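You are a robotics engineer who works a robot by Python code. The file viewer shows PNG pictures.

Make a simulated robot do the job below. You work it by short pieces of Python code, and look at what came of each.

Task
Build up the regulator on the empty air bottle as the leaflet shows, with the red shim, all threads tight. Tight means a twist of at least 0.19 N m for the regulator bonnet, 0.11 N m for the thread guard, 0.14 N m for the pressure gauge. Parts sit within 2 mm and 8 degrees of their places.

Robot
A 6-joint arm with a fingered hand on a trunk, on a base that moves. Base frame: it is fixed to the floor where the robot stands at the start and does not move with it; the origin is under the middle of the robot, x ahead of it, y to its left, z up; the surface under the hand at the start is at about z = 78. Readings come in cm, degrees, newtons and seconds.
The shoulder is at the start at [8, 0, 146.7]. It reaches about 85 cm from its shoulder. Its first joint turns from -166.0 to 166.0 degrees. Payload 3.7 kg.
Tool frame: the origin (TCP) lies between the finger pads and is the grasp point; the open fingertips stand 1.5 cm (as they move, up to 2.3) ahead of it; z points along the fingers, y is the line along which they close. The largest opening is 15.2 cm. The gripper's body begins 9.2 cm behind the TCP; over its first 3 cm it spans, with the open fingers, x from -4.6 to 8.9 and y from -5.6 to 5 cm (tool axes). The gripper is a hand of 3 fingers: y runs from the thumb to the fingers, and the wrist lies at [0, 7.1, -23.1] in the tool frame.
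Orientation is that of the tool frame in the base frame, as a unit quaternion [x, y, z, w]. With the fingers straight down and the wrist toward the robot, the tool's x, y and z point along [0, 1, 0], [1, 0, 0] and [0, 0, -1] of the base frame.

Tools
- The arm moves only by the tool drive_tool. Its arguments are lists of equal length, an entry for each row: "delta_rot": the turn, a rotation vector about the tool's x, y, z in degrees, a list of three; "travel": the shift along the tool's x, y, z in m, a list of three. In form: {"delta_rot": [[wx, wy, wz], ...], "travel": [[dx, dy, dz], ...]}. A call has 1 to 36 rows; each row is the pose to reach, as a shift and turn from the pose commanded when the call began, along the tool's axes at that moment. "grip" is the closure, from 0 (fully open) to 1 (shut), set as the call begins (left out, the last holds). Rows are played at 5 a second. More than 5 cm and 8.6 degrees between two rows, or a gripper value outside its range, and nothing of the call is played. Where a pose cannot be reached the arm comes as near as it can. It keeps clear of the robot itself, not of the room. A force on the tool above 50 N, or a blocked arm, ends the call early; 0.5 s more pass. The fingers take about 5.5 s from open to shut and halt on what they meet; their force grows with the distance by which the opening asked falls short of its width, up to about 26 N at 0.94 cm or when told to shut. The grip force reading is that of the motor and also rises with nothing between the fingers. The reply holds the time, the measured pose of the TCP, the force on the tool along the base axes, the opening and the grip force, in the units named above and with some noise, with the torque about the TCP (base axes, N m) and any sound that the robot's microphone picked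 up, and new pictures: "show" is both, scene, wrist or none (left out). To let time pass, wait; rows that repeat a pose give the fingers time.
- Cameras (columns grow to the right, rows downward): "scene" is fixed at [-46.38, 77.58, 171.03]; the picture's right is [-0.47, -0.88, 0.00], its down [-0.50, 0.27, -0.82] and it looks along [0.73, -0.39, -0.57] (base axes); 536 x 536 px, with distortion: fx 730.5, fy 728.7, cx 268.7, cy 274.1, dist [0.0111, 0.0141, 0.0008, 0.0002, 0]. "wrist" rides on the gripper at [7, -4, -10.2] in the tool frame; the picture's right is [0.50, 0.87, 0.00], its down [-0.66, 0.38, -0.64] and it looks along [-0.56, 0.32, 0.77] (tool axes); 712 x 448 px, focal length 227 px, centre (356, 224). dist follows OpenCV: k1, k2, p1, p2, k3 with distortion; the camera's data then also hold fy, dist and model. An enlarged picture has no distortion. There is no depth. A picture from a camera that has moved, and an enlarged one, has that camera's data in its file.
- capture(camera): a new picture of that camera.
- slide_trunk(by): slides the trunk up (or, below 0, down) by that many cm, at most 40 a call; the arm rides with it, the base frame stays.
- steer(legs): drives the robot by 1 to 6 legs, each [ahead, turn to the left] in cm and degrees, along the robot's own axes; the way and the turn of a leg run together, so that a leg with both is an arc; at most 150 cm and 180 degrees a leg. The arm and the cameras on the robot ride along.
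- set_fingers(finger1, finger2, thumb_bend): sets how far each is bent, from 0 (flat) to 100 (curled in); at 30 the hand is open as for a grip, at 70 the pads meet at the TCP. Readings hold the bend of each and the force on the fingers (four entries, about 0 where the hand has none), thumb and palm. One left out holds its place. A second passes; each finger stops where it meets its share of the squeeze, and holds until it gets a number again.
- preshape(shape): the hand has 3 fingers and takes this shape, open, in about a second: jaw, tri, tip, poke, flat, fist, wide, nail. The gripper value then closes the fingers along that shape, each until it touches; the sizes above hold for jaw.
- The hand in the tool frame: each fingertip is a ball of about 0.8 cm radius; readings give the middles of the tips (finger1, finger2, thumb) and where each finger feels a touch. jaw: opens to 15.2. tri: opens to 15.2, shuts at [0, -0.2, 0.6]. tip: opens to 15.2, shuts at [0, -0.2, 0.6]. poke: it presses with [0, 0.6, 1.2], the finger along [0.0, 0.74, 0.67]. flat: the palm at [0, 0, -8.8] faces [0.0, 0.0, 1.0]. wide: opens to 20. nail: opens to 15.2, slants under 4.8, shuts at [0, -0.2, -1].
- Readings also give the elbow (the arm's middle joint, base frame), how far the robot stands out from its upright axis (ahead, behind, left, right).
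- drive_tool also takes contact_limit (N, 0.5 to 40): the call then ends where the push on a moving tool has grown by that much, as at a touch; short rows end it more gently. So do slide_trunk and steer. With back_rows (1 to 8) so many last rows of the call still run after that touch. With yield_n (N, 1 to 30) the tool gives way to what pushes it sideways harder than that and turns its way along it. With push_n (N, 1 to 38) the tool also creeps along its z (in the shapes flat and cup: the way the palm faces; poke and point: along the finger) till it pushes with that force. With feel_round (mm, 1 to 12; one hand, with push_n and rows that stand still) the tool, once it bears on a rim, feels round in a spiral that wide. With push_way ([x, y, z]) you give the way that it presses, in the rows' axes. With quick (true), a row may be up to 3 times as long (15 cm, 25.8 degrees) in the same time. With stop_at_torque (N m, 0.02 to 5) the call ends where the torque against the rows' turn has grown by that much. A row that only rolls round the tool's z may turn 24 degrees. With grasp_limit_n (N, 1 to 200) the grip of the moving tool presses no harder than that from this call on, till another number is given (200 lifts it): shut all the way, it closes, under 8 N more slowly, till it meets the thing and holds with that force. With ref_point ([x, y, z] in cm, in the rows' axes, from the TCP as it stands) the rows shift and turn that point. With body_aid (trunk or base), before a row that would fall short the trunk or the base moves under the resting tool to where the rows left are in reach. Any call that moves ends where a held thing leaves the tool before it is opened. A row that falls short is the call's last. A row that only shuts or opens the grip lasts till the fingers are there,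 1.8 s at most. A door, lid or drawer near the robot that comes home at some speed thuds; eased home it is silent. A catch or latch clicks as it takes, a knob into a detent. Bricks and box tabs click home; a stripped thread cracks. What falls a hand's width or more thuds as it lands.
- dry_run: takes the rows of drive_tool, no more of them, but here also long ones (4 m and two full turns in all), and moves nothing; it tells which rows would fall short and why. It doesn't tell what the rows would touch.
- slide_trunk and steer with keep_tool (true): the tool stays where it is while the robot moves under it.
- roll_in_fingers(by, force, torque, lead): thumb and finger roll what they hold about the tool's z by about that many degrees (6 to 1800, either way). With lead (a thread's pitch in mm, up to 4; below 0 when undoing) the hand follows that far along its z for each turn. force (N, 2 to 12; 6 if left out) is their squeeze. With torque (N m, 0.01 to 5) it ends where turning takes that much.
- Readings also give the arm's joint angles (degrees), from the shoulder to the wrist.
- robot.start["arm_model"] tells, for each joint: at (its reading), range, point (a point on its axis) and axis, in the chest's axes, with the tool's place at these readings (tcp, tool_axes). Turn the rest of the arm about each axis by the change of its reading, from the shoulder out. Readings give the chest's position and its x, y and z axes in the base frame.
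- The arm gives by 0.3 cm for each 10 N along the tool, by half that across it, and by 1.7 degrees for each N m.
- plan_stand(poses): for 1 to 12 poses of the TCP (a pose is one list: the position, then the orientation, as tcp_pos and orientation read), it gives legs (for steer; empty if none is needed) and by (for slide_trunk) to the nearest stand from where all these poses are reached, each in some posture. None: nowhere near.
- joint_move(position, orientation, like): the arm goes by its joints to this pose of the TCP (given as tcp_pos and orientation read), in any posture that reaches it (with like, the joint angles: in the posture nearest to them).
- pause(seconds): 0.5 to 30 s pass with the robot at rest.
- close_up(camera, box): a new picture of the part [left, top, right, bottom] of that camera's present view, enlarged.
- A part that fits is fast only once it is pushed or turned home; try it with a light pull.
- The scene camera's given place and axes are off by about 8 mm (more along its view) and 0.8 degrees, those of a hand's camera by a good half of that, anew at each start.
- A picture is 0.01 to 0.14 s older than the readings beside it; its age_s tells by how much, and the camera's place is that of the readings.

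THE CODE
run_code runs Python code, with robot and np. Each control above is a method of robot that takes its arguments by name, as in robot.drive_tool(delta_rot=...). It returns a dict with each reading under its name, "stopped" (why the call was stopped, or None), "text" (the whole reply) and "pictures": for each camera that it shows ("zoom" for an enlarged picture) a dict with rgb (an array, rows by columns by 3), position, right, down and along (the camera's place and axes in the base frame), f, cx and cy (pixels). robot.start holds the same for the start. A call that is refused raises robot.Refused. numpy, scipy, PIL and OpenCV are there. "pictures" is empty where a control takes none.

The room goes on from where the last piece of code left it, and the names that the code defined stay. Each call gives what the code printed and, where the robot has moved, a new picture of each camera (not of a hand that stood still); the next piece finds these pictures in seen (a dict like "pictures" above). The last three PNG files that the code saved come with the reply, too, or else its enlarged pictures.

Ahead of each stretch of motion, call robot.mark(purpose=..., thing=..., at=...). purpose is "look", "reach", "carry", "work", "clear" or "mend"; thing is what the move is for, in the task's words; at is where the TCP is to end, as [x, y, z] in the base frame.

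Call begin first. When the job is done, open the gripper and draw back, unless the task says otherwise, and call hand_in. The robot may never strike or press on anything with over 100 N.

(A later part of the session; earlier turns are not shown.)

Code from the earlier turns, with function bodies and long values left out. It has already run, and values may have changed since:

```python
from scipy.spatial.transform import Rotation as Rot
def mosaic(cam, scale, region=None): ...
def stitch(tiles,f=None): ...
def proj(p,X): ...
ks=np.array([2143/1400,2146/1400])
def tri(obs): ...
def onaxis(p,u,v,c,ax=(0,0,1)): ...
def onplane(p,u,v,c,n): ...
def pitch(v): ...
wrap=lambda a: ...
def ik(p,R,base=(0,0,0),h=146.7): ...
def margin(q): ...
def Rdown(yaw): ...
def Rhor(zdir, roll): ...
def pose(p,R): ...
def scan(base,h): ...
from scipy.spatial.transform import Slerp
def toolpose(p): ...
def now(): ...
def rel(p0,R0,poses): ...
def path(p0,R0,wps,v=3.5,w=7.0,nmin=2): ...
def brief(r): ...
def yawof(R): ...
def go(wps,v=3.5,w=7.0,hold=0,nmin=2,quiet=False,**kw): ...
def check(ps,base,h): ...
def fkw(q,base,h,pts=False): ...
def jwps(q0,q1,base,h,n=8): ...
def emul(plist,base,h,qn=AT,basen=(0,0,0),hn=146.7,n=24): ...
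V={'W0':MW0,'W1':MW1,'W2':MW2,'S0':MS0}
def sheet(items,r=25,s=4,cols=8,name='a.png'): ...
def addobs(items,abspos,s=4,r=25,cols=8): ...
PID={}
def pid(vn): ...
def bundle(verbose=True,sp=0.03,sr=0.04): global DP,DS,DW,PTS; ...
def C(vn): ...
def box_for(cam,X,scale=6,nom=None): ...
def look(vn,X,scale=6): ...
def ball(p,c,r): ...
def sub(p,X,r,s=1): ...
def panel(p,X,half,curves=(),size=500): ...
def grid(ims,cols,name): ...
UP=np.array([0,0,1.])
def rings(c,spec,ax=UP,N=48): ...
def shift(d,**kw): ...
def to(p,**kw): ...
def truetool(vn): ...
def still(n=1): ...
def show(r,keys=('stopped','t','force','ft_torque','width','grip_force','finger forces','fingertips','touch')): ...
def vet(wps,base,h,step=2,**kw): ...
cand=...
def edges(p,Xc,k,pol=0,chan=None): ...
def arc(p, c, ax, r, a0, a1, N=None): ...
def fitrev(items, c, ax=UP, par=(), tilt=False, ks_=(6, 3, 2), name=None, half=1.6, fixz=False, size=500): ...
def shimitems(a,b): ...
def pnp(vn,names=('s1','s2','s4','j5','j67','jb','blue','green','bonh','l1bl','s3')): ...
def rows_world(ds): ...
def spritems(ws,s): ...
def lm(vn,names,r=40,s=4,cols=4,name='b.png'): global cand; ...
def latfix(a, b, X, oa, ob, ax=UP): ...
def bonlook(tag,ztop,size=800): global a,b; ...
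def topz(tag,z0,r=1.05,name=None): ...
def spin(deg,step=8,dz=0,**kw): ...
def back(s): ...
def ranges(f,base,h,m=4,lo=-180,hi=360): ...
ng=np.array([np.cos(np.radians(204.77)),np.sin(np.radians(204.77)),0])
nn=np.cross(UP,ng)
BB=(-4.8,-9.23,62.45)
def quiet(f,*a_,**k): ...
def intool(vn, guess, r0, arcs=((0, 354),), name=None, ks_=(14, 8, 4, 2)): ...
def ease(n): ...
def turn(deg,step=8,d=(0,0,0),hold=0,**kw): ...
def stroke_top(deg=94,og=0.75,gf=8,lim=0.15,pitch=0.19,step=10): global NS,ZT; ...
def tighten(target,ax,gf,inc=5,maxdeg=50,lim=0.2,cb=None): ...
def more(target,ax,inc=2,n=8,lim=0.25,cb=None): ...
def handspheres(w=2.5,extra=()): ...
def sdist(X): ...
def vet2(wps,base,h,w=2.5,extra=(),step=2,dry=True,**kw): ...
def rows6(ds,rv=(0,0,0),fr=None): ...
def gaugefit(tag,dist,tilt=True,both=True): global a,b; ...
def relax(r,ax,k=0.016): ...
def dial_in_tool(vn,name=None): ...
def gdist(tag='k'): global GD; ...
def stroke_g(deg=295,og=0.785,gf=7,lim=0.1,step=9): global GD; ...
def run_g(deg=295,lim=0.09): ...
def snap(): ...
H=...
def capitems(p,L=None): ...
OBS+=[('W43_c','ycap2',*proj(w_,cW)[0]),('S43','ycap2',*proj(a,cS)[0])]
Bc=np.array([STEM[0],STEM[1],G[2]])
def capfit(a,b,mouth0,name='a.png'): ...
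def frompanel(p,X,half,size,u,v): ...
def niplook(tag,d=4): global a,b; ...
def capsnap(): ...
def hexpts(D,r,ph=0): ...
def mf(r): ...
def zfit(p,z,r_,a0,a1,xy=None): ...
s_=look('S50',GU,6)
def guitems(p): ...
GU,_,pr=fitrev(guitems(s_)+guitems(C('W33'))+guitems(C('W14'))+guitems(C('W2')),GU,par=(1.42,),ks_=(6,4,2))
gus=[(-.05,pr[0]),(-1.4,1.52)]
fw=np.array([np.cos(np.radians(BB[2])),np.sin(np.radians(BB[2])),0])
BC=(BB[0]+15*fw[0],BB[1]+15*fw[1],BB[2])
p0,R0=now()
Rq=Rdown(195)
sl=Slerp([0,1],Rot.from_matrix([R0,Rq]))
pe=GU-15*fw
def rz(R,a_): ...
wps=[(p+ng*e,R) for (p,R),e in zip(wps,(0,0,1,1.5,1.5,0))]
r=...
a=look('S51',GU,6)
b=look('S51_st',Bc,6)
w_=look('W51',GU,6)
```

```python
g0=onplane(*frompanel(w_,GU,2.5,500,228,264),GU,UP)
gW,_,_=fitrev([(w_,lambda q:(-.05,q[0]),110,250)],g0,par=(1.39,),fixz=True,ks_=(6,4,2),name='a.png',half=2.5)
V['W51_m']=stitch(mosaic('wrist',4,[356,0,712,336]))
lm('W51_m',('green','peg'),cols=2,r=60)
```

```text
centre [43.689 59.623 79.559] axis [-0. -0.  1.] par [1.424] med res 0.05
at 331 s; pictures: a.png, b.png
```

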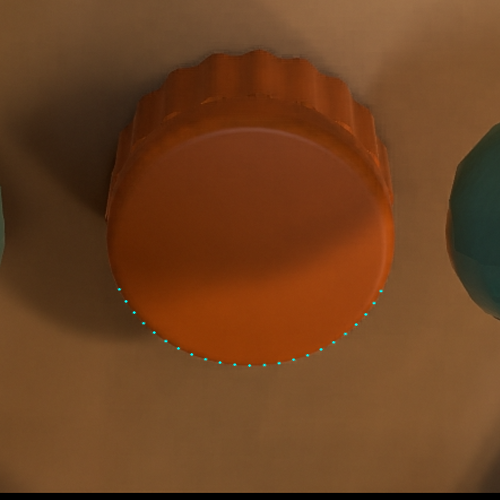

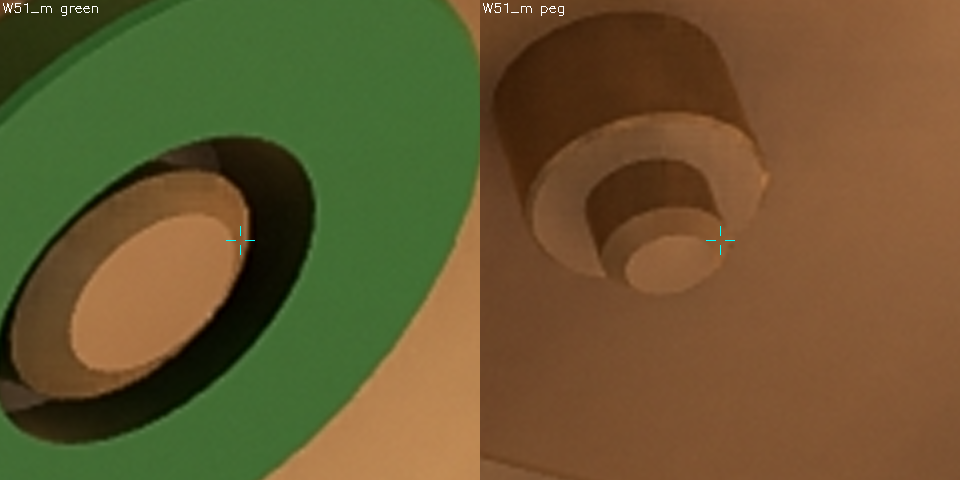

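```python
addobs(cand,[(156,290),(671,265)],r=60,cols=2)
OBS+=[('W51','guard',*proj(w_,gW)[0]),('S50','guard',*proj(s_,GU)[0]),('W33','guard',*proj(C('W33'),GU)[0])]
bundle(False,sp=0.08,sr=0.1)
pt,Rt=truetool('W51'); GU=PTS['guard'].copy(); STEM=PTS['stem'].copy(); print(pt,Rt[:,2],GU,STEM)
d=np.array([GU[0],GU[1],GU[2]+0.27])-pt; print(d)
r=robot.drive_tool(**rows_world([[d[0],d[1],d[2]*f] for f in (.15,.35,.55,.75,.88,.95,1)]),contact_limit=3); brief(r)
r=robot.drive_tool(**still(1),grip=1,grasp_limit_n=5); show(r)
a=look('S52',GU,6); b=look('W52',GU-UP*.3,5)
grid([panel(a,GU-UP*.5,4,rings(GU,gus),size=700),panel(b,GU-UP*.3,2.5,size=700)],2,'b.png'); print(now()[0])
```

```text
cost 33.60669265825602 
DW [ 0.252  0.24  -0.056 -0.144 -0.389 -0.175] +- [0.039 0.053 0.064 0.054 0.061 0.063] 
DS [ 0.177  0.294  0.237 -0.17   0.439 -0.451] +- [0.146 0.156 0.147 0.065 0.063 0.053]
[43.791 59.525 82.515] [ 0.003 -0.004 -1.   ] [43.618 59.407 79.534] [ 46.249  21.196 104.321]
[-0.173 -0.118 -2.711]
{'stopped': None, 't': 333.1, 'tcp_pos': [43.58, 59.36, 79.79], 'force': [-0.4, -1.0, 0.2], 'ft_torque': [-0.04, -0.02, 0.0], 'width': 4.52, 'grip_force': 0.0, 'joint angles': [6.2, 52.9, 0.0, 42.0, -27.9, -65.4, -133.8]}
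t: 334.6
tcp_pos: [43.58, 59.35, 79.76]
force: [0.1, 0.1, 0.4]
mean force: [-0.16, 0.1, 0.16]
ft_torque: [0.0, 0.04, -0.01]
width: 2.73
grip_force: 4.5
bend: [64.0, 64.0, 62.0]
finger forces: [4.3, 4.6, 0.0, 0.0, 4.2, 0.0]
fingertips: [[1.8, 0.95, 0.62], [-1.74, 0.92, 0.51], [-0.05, -2.21, 0.62]]
touch: [[1.28, 0.64, 0.65], [-1.19, 0.53, 0.61], [-0.04, -1.52, 0.58]]
joint angles: [6.2, 52.8, 0.0, 42.0, -27.9, -65.4, -133.8]
joints allow a turn about the tool's z of: [20.0, -30.0]
[43.553 59.384 79.778]
at 335 s; pictures: scene, wrist, b.png
```

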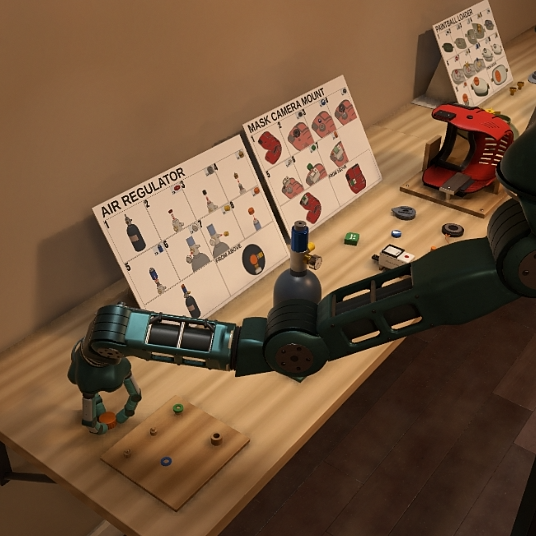

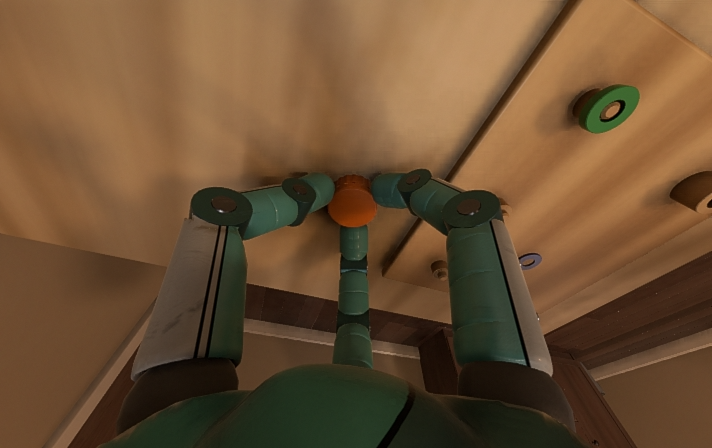

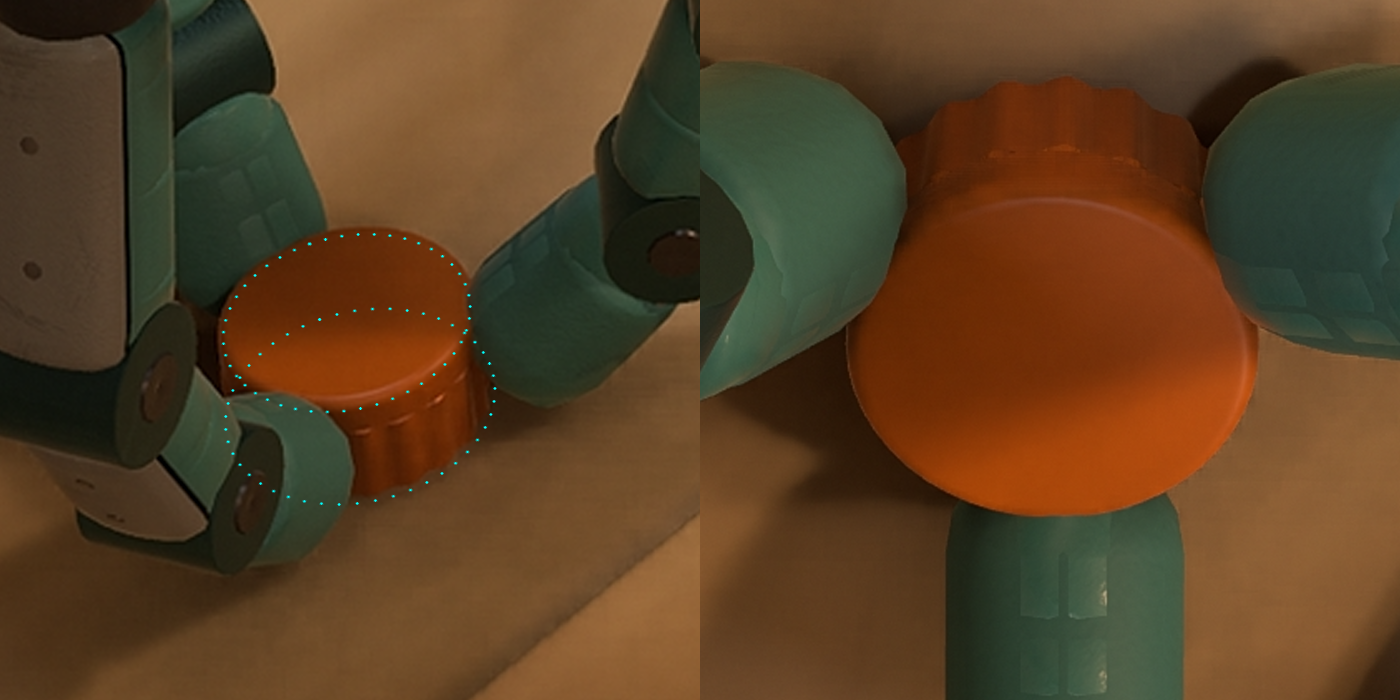

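```python
axl=[STEM+np.outer(np.linspace(-5,8,66),UP)]
ZB=topz('52t',106.22)[2]; print(ZB)
robot.mark(purpose='carry',thing='thread guard',at=[46.25,21.2,107.6])
r=robot.slide_trunk(by=25.8); brief(r); H=r['chest position'][2]; print(H,r['finger forces'])
if r['stopped'] is None and r['width']>2.3:
    r=robot.steer(legs=[[-15,0]]); brief(r); cp=r['chest position']; BB=(cp[0],cp[1],np.degrees(np.arctan2(r['chest axes'][0][1],r['chest axes'][0][0]))); print(BB)
    p0,R0=now()
    wps=[((43,31,108.8),Rdown(176)),((46,22.2,109.2),Rdown(163)),((STEM[0],STEM[1],108.5),Rdown(162))]
    ps=path(p0,R0,wps,v=3); print(min(margin(ik(p,R,BB,H)[0]) for p,R in ps))
    if r['stopped'] is None:
        r=go(wps,v=3,quiet=True); show(r)
def gulook(tag,z):
    global a,b
    X=np.array([STEM[0],STEM[1],z]); a=look('S'+tag,X-UP,6); b=look('W'+tag,X-UP*1.2,4)
    grid([panel(a,X-UP*1.5,3.5,axl,size=800),panel(b,X-UP*1.2,3,axl,size=800)],2,'b.png')
gulook('53',108.2)
```

```text
106.22370895027376
{'stopped': None, 't': 338.5, 'tcp_pos': [43.53, 59.46, 105.39], 'force': [-0.3, 0.0, 0.0], 'ft_torque': [0.02, 0.01, 0.0], 'width': 2.78, 'grip_force': 4.5, 'joint angles': [6.2, 52.9, 0.0, 41.8, -27.9, -65.3, -133.7]}
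147.65 [3.9, 4.2, 0.1, 0.1, 3.9, 0.0]
{'stopped': None, 't': 340.5, 'tcp_pos': [36.82, 45.95, 105.47], 'force': [-0.6, -0.1, 0.0], 'ft_torque': [0.0, 0.0, 0.0], 'width': 2.69, 'grip_force': 4.6, 'joint angles': [6.2, 52.9, 0.0, 41.9, -27.9, -65.4, -133.8]}
(-4.81, -9.24, np.float64(62.39197125653225))
24.608574605136866
{'stopped': None, 't': 343.4, 'tcp_pos': [46.29, 21.17, 108.41], 'force': [0.1, 0.9, 0.4], 'ft_torque': [0.0, 0.03, 0.01], 'width': 2.68, 'grip_force': 5.0, 'joint angles': [30.2, 36.7, 0.0, 81.0, -29.8, -89.6, -137.3]}
now [ 46.227  21.347 108.431] err [-0.022  0.152 -0.069] rot err [-0.298  0.066 -0.085]
t: 343.4
tcp_pos: [46.29, 21.17, 108.41]
force: [0.1, 0.9, 0.4]
ft_torque: [0.0, 0.03, 0.01]
width: 2.68
grip_force: 5.0
bend: [64.0, 64.0, 62.0]
finger forces: [3.7, 4.3, 0.0, 0.0, 4.6, 0.0]
fingertips: [[1.8, 0.95, 0.62], [-1.74, 0.92, 0.51], [0.04, -2.15, 0.46]]
touch: [[1.33, 0.7, 0.62], [-1.19, 0.61, 0.58], [-0.04, -1.49, 0.56]]
joint angles: [30.2, 36.7, 0.0, 81.0, -29.8, -89.6, -137.3]
joints allow a turn about the tool's z of: [60.0, -30.0]
at 343 s; pictures: scene, wrist, b.png
```

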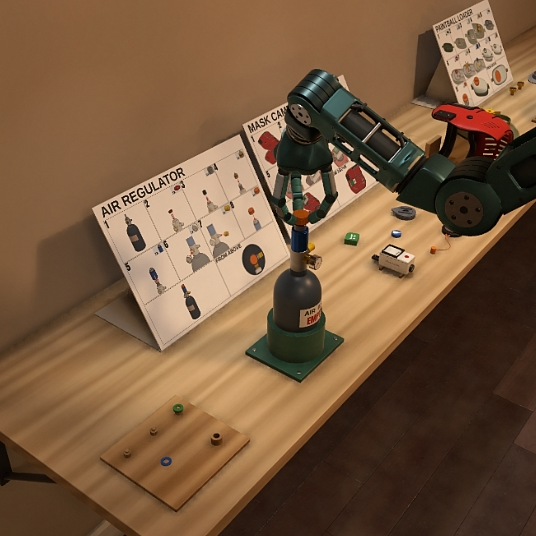

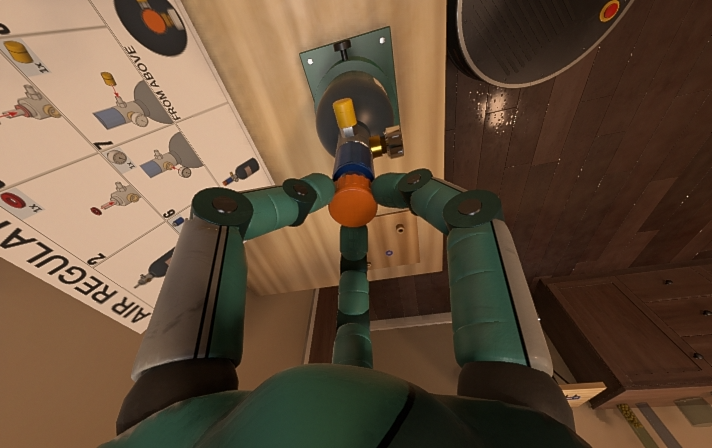

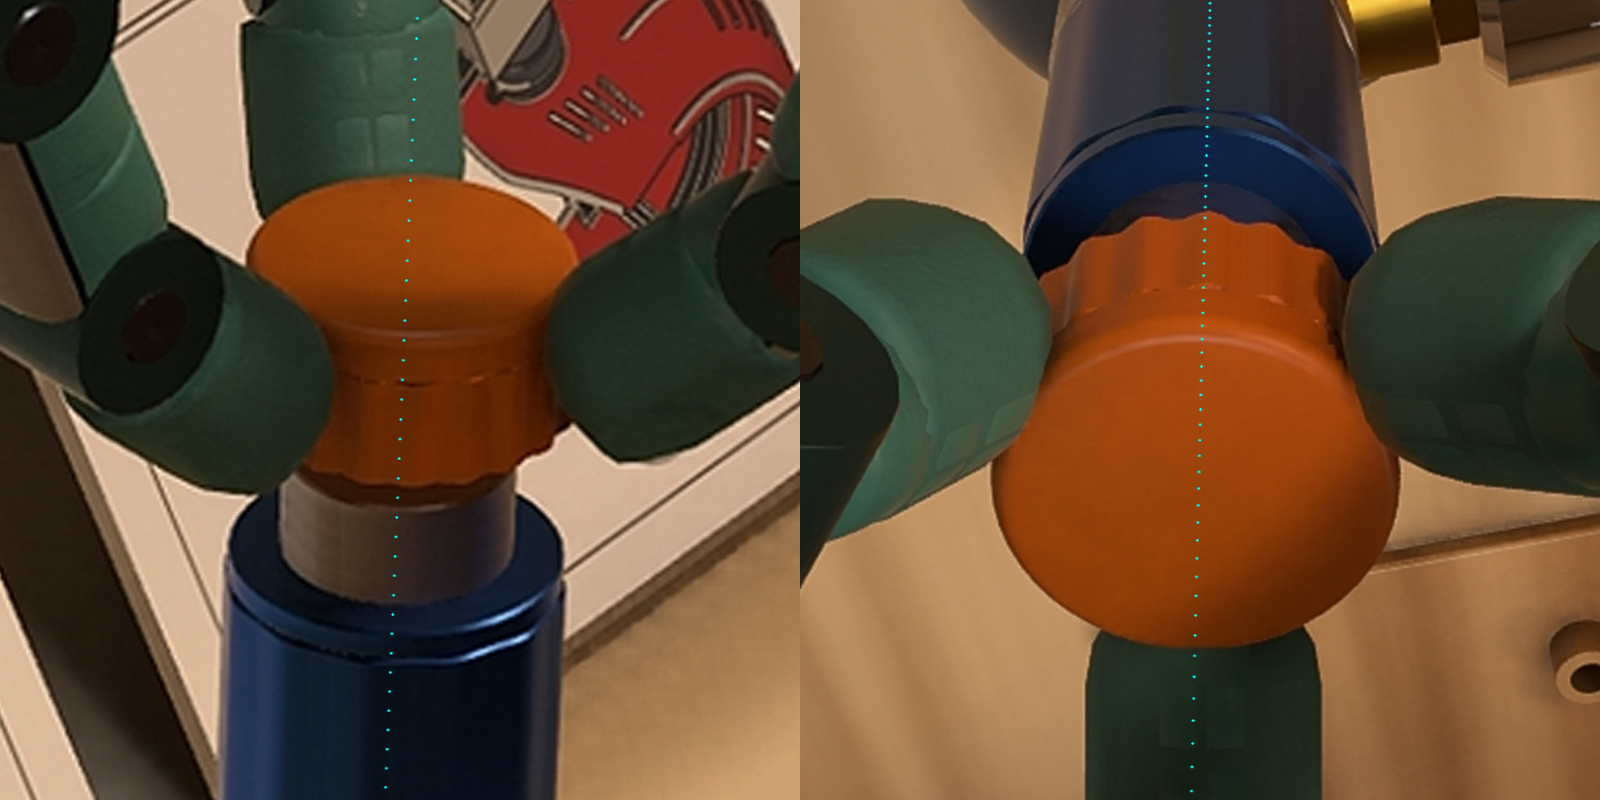

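```python
p,R=now(); print(p, yawof(R))
print(ranges(lambda y:((46.25,21.2,107.3),Rdown(y)),BB,H,lo=0,hi=210))
print(ranges(lambda y:((46.25,21.2,106.8),Rdown(y)),BB,H,lo=0,hi=210))
print(latfix(a,b,STEM,0.04,-0.01))
```

```text
[ 46.227  21.347 108.431] 161.91504465145405
[[106, 194]]
[[104, 194]]
[-0.021  0.059 -0.   ]
at 343 s; pictures: none, as the robot has not moved
```

```python
c=latfix(a,b,STEM,0.04,-0.01)*0.7
robot.mark(purpose='carry',thing='thread guard',at=[46.25,21.2,107.3])
r=robot.drive_tool(**rows_world([c-UP*z for z in (0.15,0.3,0.45,0.55,0.65,0.75,0.85,0.95,1.05,1.15,1.25,1.35,1.45,1.55)]),contact_limit=3)
show(r)
gulook('54',107.3)
```

```text
t: 346.4
tcp_pos: [46.23, 21.15, 107.43]
force: [0.3, 0.3, 1.2]
ft_torque: [0.02, 0.01, 0.02]
width: 2.76
grip_force: 5.1
bend: [64.0, 64.0, 62.0]
finger forces: [3.8, 4.3, 0.0, 0.0, 4.7, 0.0]
fingertips: [[1.8, 0.95, 0.62], [-1.74, 0.92, 0.51], [0.04, -2.15, 0.46]]
touch: [[1.29, 0.76, 0.63], [-1.17, 0.59, 0.55], [0.04, -1.51, 0.66]]
joint angles: [30.2, 36.0, 0.0, 80.0, -29.7, -88.0, -136.5]
joints allow a turn about the tool's z of: [70.0, -30.0]
stopped in row 13: the force on the tool changed by as much as was asked; the commanded pose now lies on the row's line, as far along as the tool got
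at 346 s; pictures: scene, wrist, b.png
```

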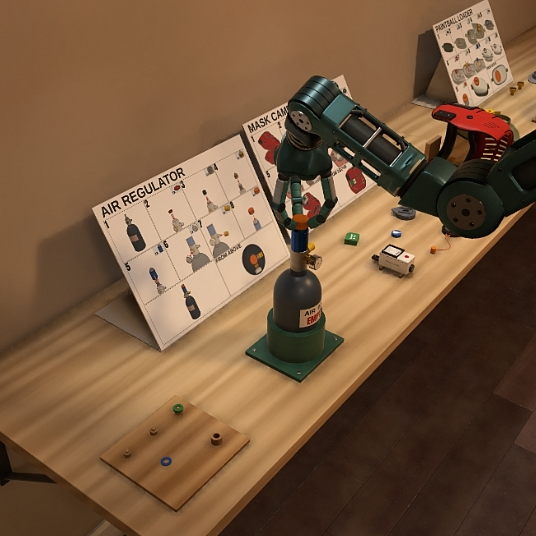

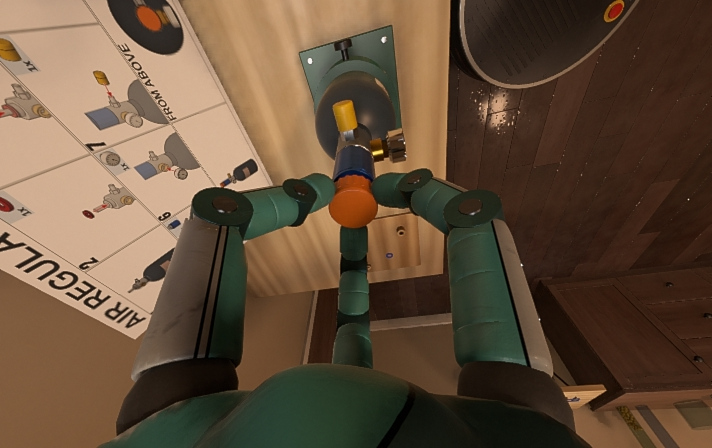

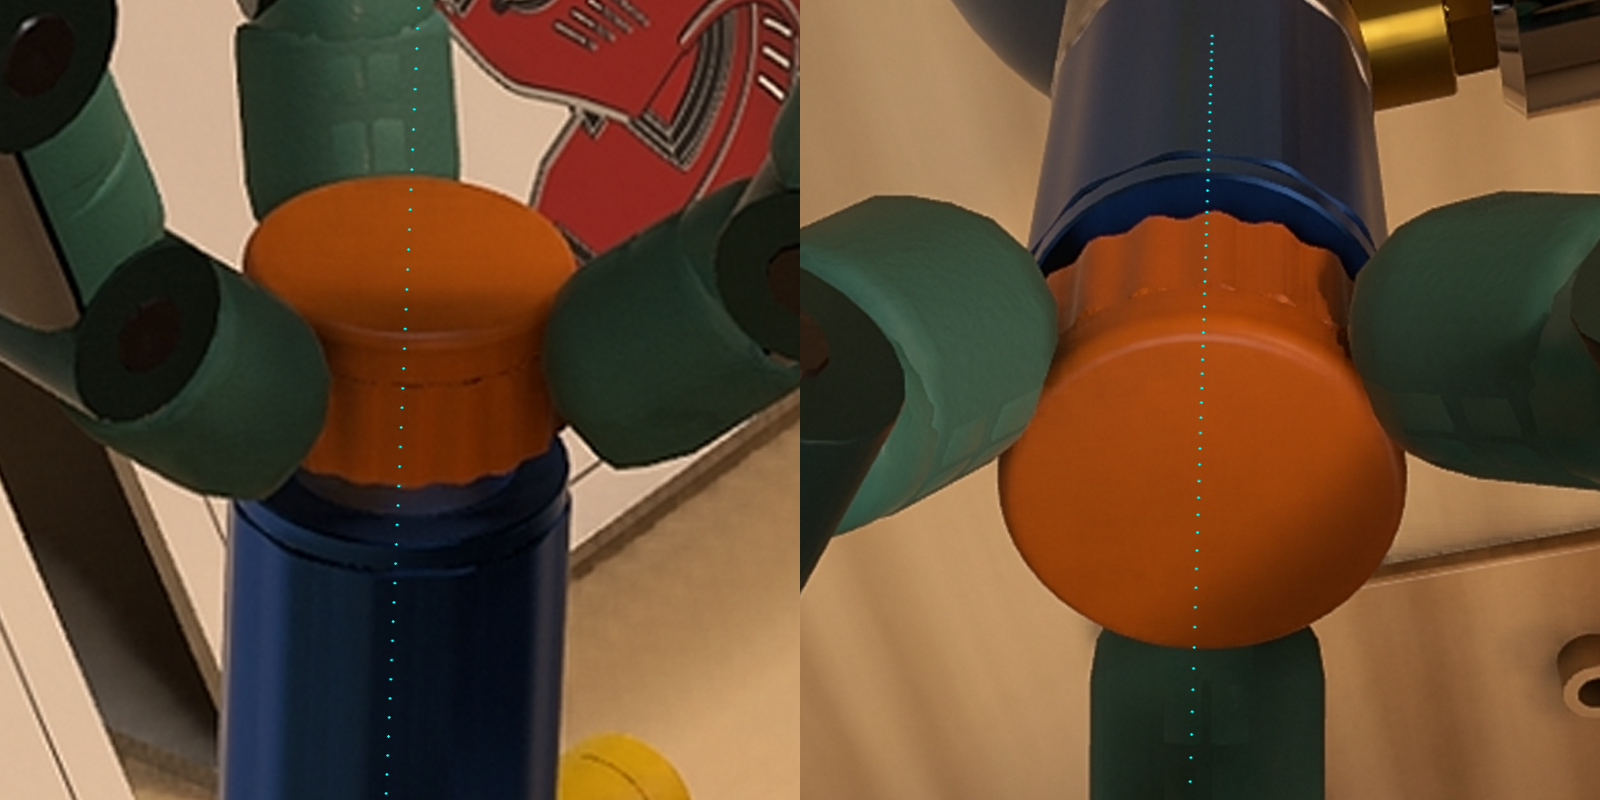

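```python
print('top before',zfit(a,107.15,1.40,120,240))
robot.mark(purpose='work',thing='thread guard',at=[46.25,21.2,106.95])
r=turn(54,step=6,push_n=3,stop_at_torque=0.08)
show(r)
gulook('55',107.2); print('top after',zfit(a,107.1,1.40,120,240)); print(yawof(now()[1]))
```

```text
top before 107.24499999999973
t: 348.9
tcp_pos: [46.42, 21.14, 107.33]
force: [-0.1, 1.5, 2.8]
ft_torque: [0.02, 0.0, 0.01]
width: 2.76
grip_force: 4.7
bend: [64.0, 64.0, 62.0]
finger forces: [4.0, 4.1, 0.1, 0.1, 4.4, 0.0]
fingertips: [[1.8, 0.95, 0.62], [-1.8, 1.01, 0.61], [0.04, -2.15, 0.46]]
touch: [[1.3, 0.6, 0.47], [-1.26, 0.65, 0.47], [0.0, -1.55, 0.52]]
joint angles: [28.7, 48.7, 0.0, 54.5, -41.4, -109.9, -86.8]
joints allow a turn about the tool's z of: [10.0, -90.0]
top after 107.2149999999997
108.1086468885577
at 349 s; pictures: scene, wrist, b.png
```

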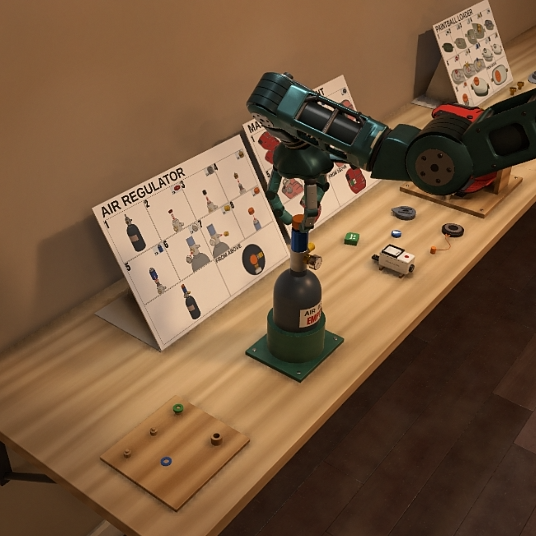

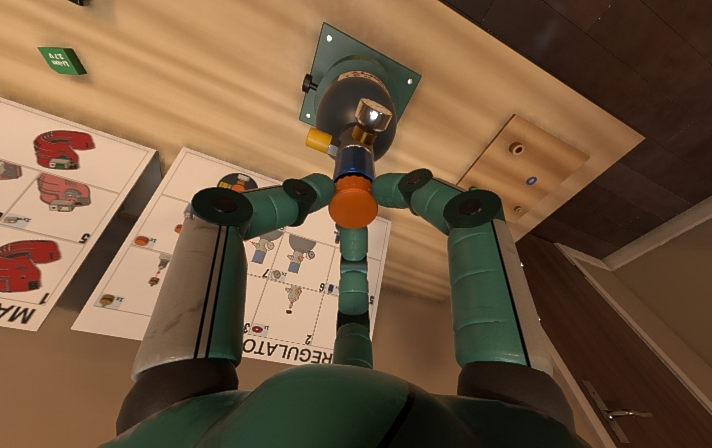

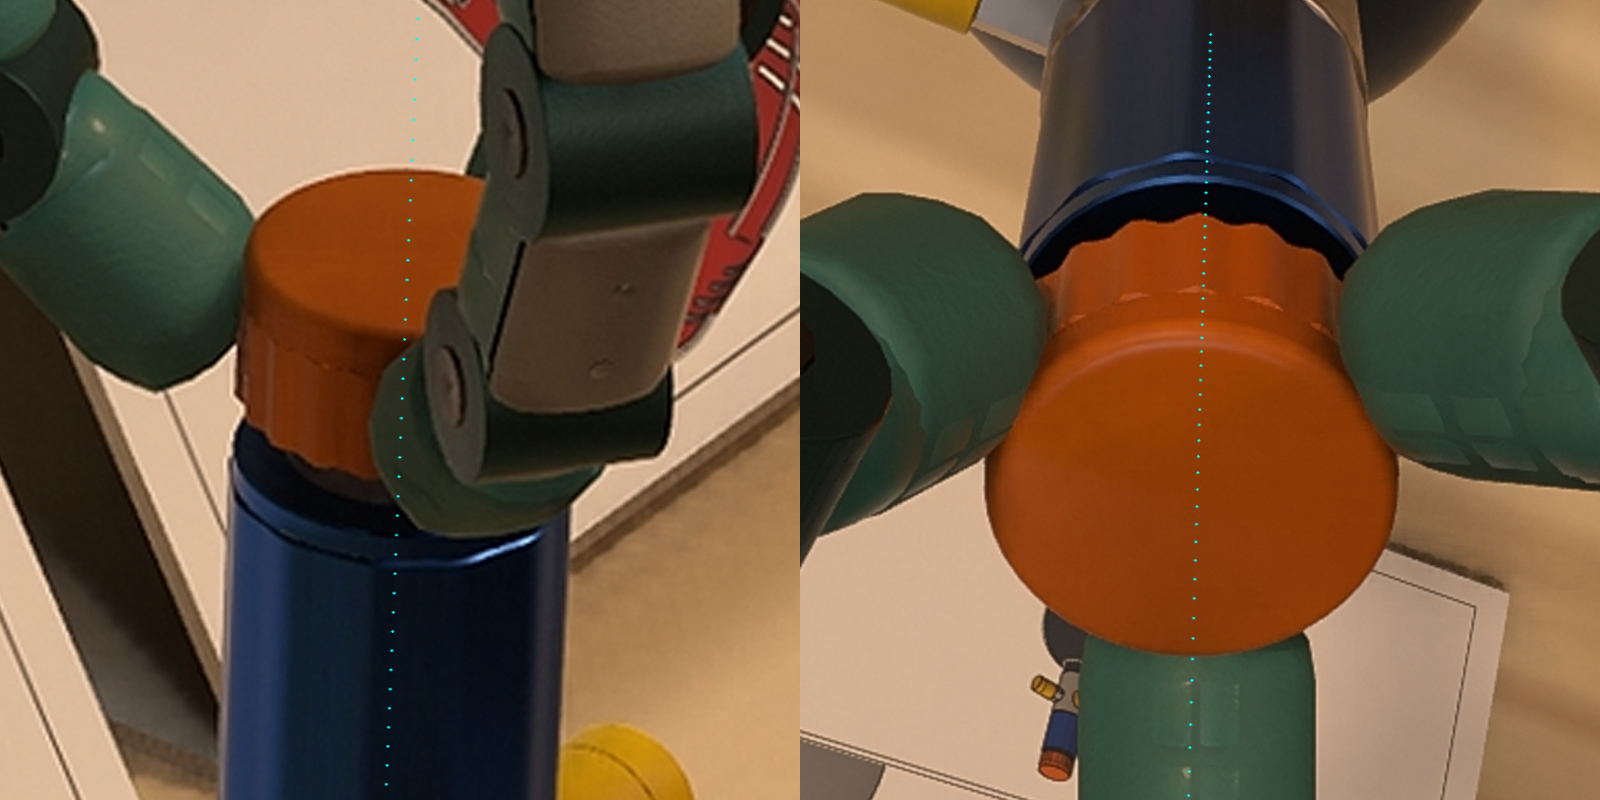

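```python
gtot=54; gz=107.215; gpitch=0.18
def gtop(tag,z):
    pp=look('S'+tag,np.array([STEM[0],STEM[1],106.2]),6)
    return zfit(pp,z,1.40,170,235), zfit(pp,z,1.40,125,190), pp
def gstroke(deg=84,tq=0.07,lift=0.0):
    global gtot,gz
    y0=yawof(now()[1])%360
    robot.drive_tool(**still(1),grip=0.75)
    turn(-deg,step=16,d=(0,0,-lift))
    rc=robot.drive_tool(**still(1),grip=1,grasp_limit_n=6)
    y1=yawof(now()[1])%360
    r=turn(deg,step=8,d=(0,0,gpitch*deg/360),stop_at_torque=tq)
    y2=yawof(now()[1])%360
    gtot+=y1-y2
    z1,z2,_=gtop('g',gz)
    extra=[l for l in r['text'].split('\n') if 'heard' in l or 'sound' in l]
    print(f'yaw {y0:.0f}->{y1:.0f}->{y2:.0f} total {gtot:.0f} top {z1:.3f} {z2:.3f} tcp',r['tcp_pos'],'F',r['force'],'T',r['ft_torque'],'w',rc['width'],r['width'],r['grip_force'],r['stopped'],extra)
    gz-=gpitch*(y1-y2)/360
    return r
print(gtop('g',gz)[:2])
r=gstroke(lift=0.06)
if not r['stopped']: r=gstroke()
gulook('56',107.2)
```

```text
(np.float64(107.21499999999982), np.float64(107.21999999999981))
yaw 108->192->108 total 138 top 107.180 107.185 tcp [46.41, 20.99, 107.11] F [-0.5, 0.4, -0.4] T [0.03, 0.0, 0.03] w 2.31 2.35 4.0 None []
yaw 108->192->108 total 222 top 107.138 107.138 tcp [46.29, 21.06, 107.16] F [-0.9, 0.1, 0.2] T [0.01, -0.01, -0.01] w 2.28 2.27 5.9 None []
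at 363 s; pictures: scene, wrist, b.png
```

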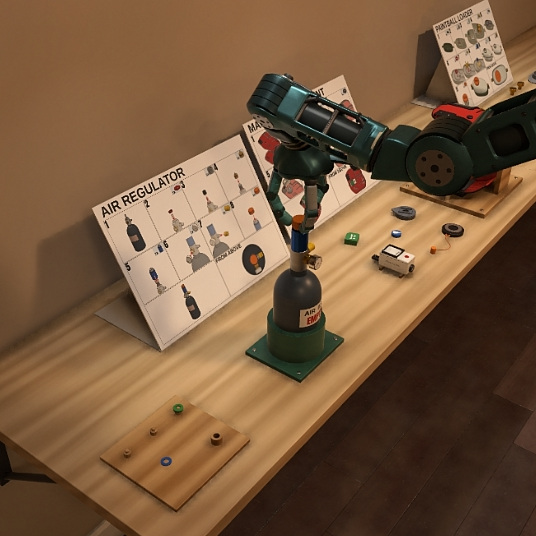

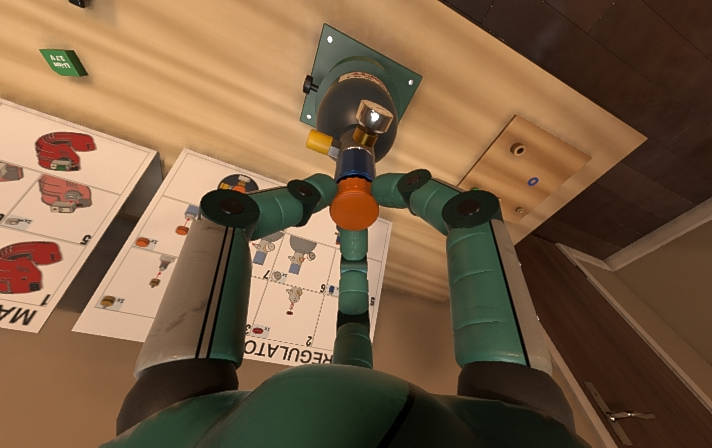

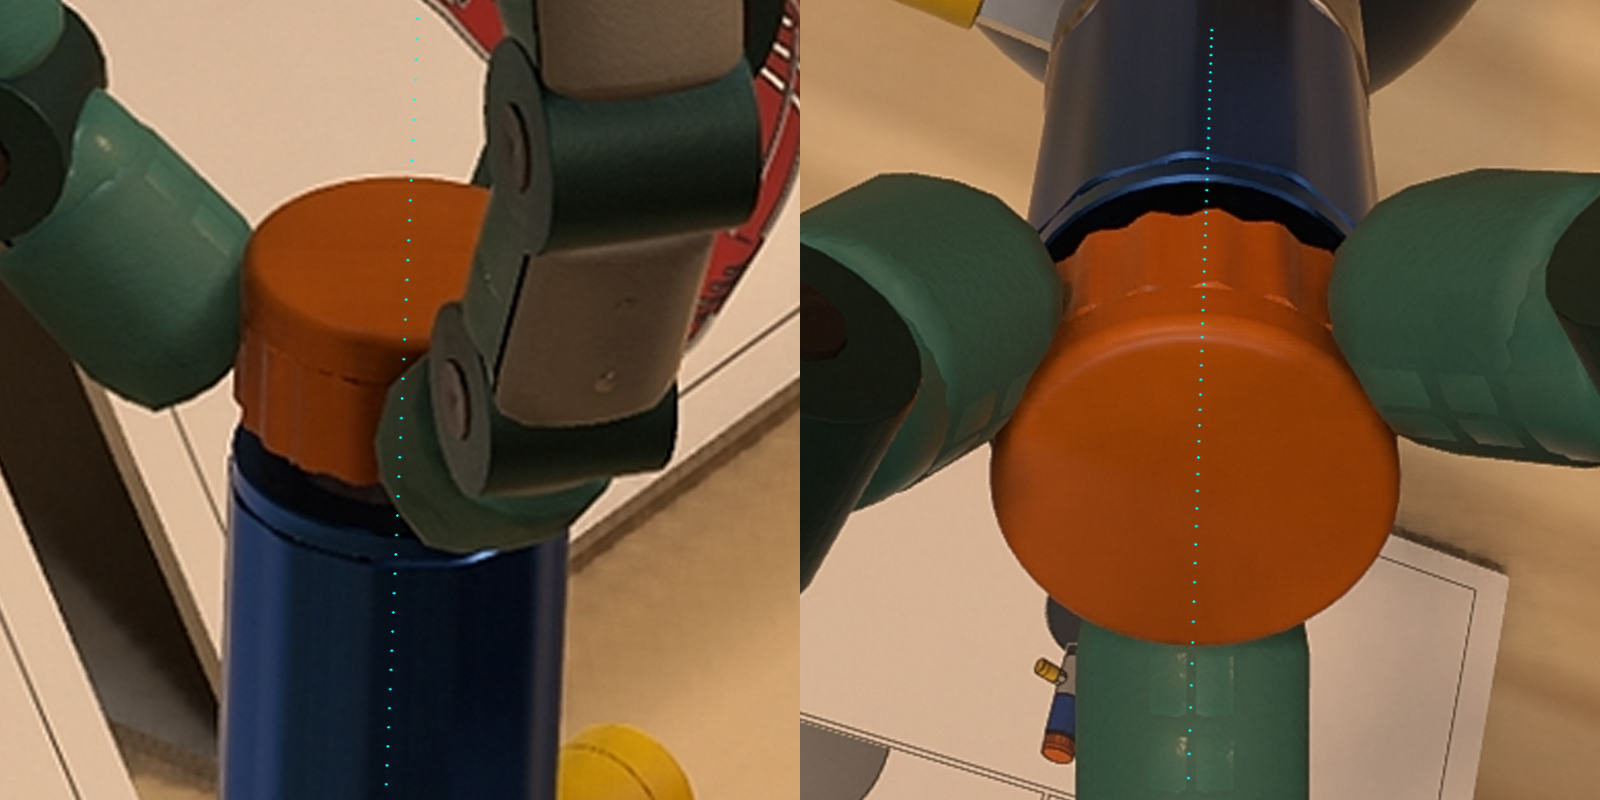

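```python
for i in range(8):
    r=gstroke(lift=0.06 if i==0 else 0)
    if r['stopped'] or 'heard' in r['text']: break
gulook('57',107.2)
```

```text
yaw 108->192->108 total 306 top 107.096 107.101 tcp [46.15, 21.16, 107.23] F [-0.3, -0.5, 0.9] T [0.01, -0.02, 0.01] w 2.68 2.71 6.1 None []
yaw 108->192->108 total 390 top 107.054 107.059 tcp [46.27, 21.2, 107.08] F [-1.4, -0.1, -0.3] T [-0.01, 0.02, 0.05] w 2.53 2.45 3.7 None []
yaw 108->192->108 total 474 top 107.017 107.022 tcp [46.45, 21.26, 106.97] F [-0.3, -1.5, 0.2] T [0.03, -0.01, 0.0] w 2.4 2.58 6.2 None []
yaw 108->192->108 total 558 top 106.970 106.975 tcp [46.37, 21.22, 107.07] F [-0.5, -0.6, 0.5] T [-0.02, -0.02, 0.01] w 2.4 2.5 5.7 None []
yaw 108->192->108 total 642 top 106.928 106.933 tcp [46.31, 21.16, 107.08] F [0.4, 0.7, 0.0] T [-0.02, 0.03, 0.0] w 2.66 2.67 6.3 None []
yaw 108->192->108 total 725 top 106.891 106.896 tcp [46.27, 21.2, 107.09] F [-0.1, -0.4, -1.0] T [0.01, -0.01, 0.04] w 2.55 2.54 4.6 None []
yaw 108->192->108 total 809 top 106.849 106.849 tcp [46.27, 21.15, 106.9] F [-0.6, 0.7, 0.3] T [0.0, -0.01, 0.02] w 2.53 2.49 5.5 None []
yaw 108->192->108 total 893 top 106.807 106.812 tcp [46.3, 21.21, 106.8] F [-0.5, 0.6, 0.1] T [0.01, 0.03, 0.0] w 2.56 2.52 5.6 None []
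at 422 s; pictures: scene, wrist, b.png
```

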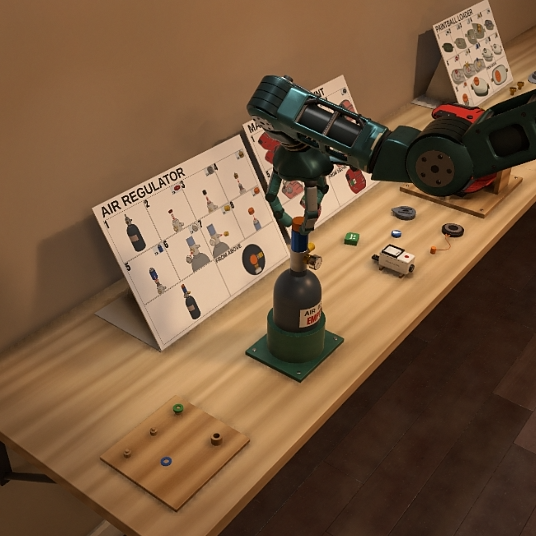

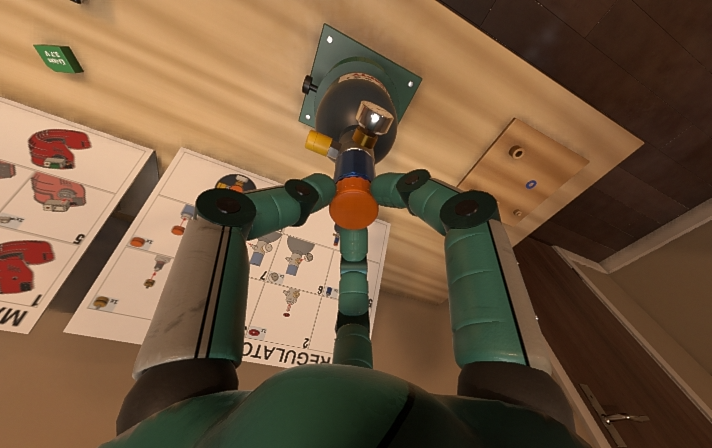

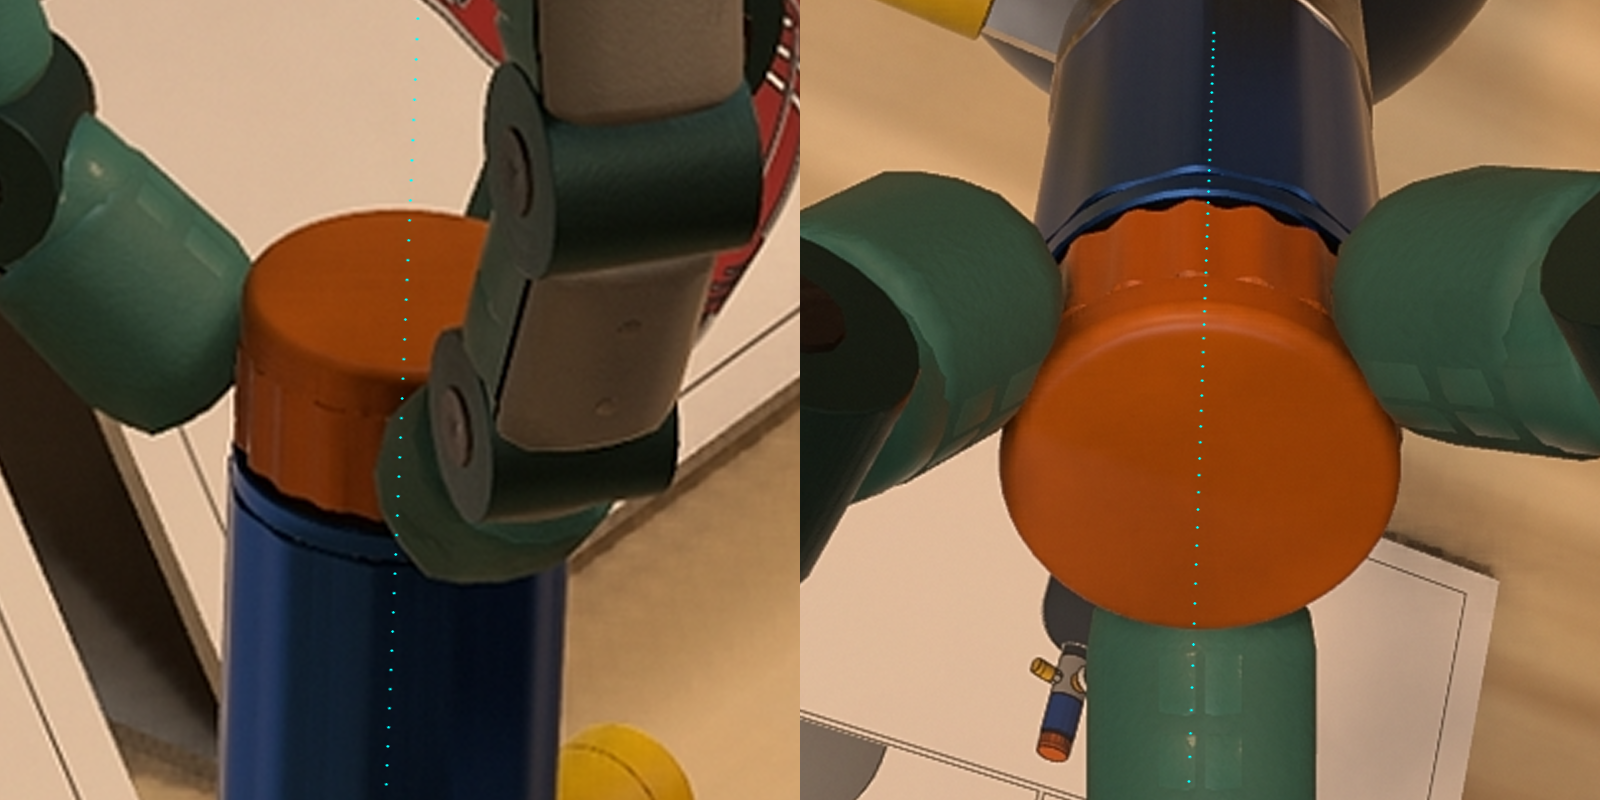

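```python
def gstroke(deg=84,tq=0.07,lift=0.0,step=8,gl=6,fwd=None):
    global gtot,gz
    fwd=deg if fwd is None else fwd
    y0=yawof(now()[1])%360
    robot.drive_tool(**still(1),grip=0.75)
    turn(-deg,step=16,d=(0,0,-lift))
    rc=robot.drive_tool(**still(1),grip=1,grasp_limit_n=gl)
    y1=yawof(now()[1])%360
    r=turn(fwd,step=step,d=(0,0,gpitch*fwd/360),stop_at_torque=tq)
    y2=yawof(now()[1])%360
    gtot+=y1-y2
    z1,z2,_=gtop('g',gz)
    extra=[l for l in r['text'].split('\n') if 'heard' in l or 'sound' in l]
    print(f'yaw {y0:.0f}->{y1:.0f}->{y2:.0f} total {gtot:.0f} top {z1:.3f} {z2:.3f} tcp',r['tcp_pos'],'F',r['force'],'T',r['ft_torque'],'w',rc['width'],r['width'],r['grip_force'],r['stopped'],extra)
    gz-=gpitch*(y1-y2)/360
    return r
for i in range(2):
    r=gstroke(step=7,tq=0.06)
    if r['stopped'] or 'heard' in r['text']: break
gulook('58',107.2)
```

```text
yaw 108->192->108 total 977 top 106.766 106.771 tcp [46.43, 21.17, 106.81] F [-2.3, -2.5, 0.2] T [0.02, 0.02, 0.04] w 2.33 2.31 5.3 None []
yaw 108->192->108 total 1061 top 106.729 106.734 tcp [46.31, 21.27, 106.8] F [-1.2, 0.1, 0.6] T [0.0, -0.02, 0.02] w 2.35 2.38 6.8 None []
at 438 s; pictures: scene, wrist, b.png
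```

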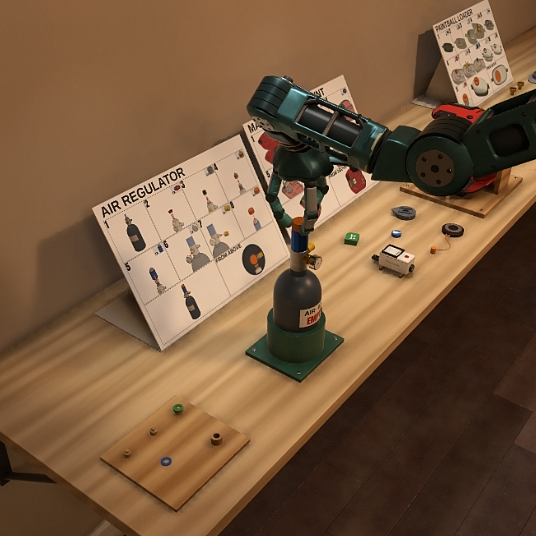

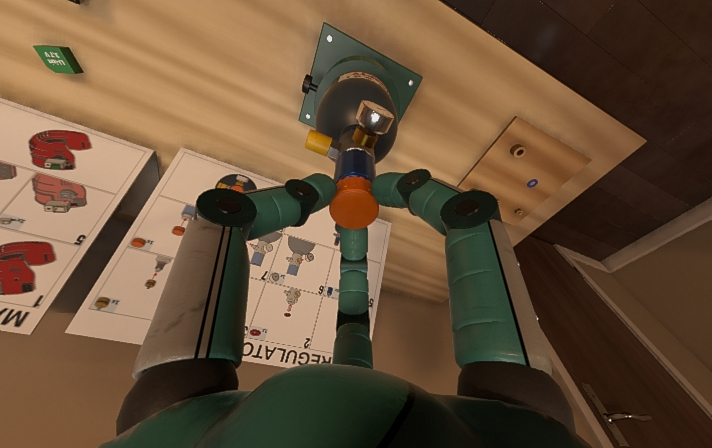

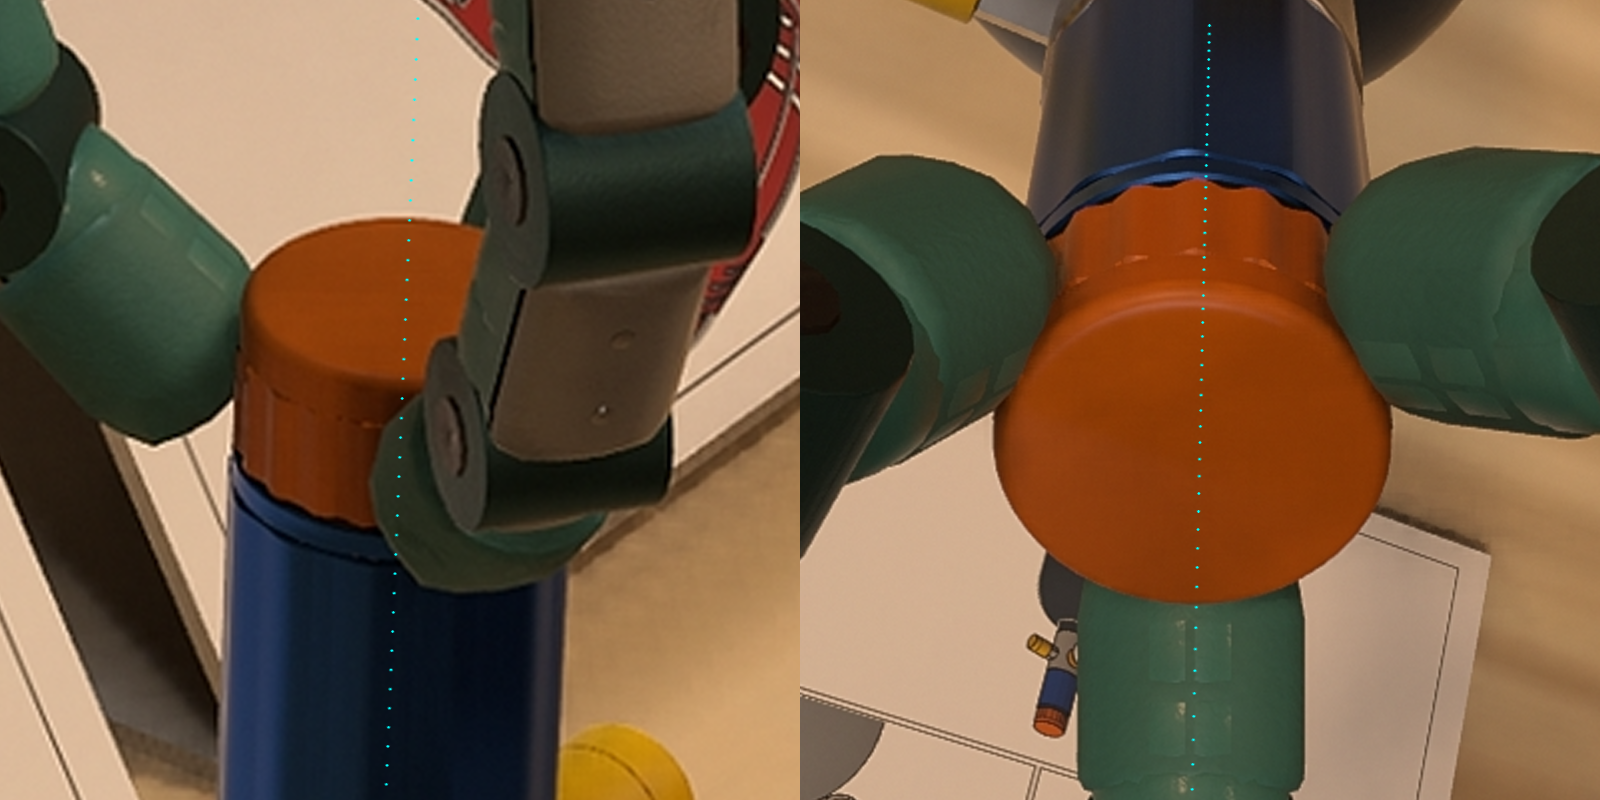

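```python
r=gstroke(deg=76,fwd=76,step=2.5,tq=0.06,gl=11)
show(r)
gulook('59',107.2)
```

```text
yaw 108->184->166 total 1079 top 106.722 106.722 tcp [46.25, 21.07, 106.7] F [-2.6, -1.3, 0.9] T [0.01, 0.0, 0.02] w 2.47 2.42 11.0 stopped in row 9: the torque grew by the amount asked; the commanded pose is now the measured one []
t: 444.6
tcp_pos: [46.25, 21.07, 106.7]
force: [-2.6, -1.3, 0.9]
ft_torque: [0.01, 0.0, 0.02]
width: 2.42
grip_force: 11.0
bend: [64.0, 64.0, 63.0]
finger forces: [10.3, 10.1, 0.0, 0.0, 9.5, 0.1]
fingertips: [[1.69, 1.02, 0.58], [-1.66, 0.96, 0.57], [-0.01, -1.95, 0.58]]
touch: [[1.2, 0.77, 0.44], [-1.32, 0.72, 0.53], [-0.08, -1.36, 0.54]]
joint angles: [30.7, 35.1, 0.0, 80.2, -27.6, -85.6, -139.2]
joints allow a turn about the tool's z of: [90.0, -30.0]
stopped in row 9: the torque grew by the amount asked; the commanded pose is now the measured one
at 445 s; pictures: scene, wrist, b.png
```

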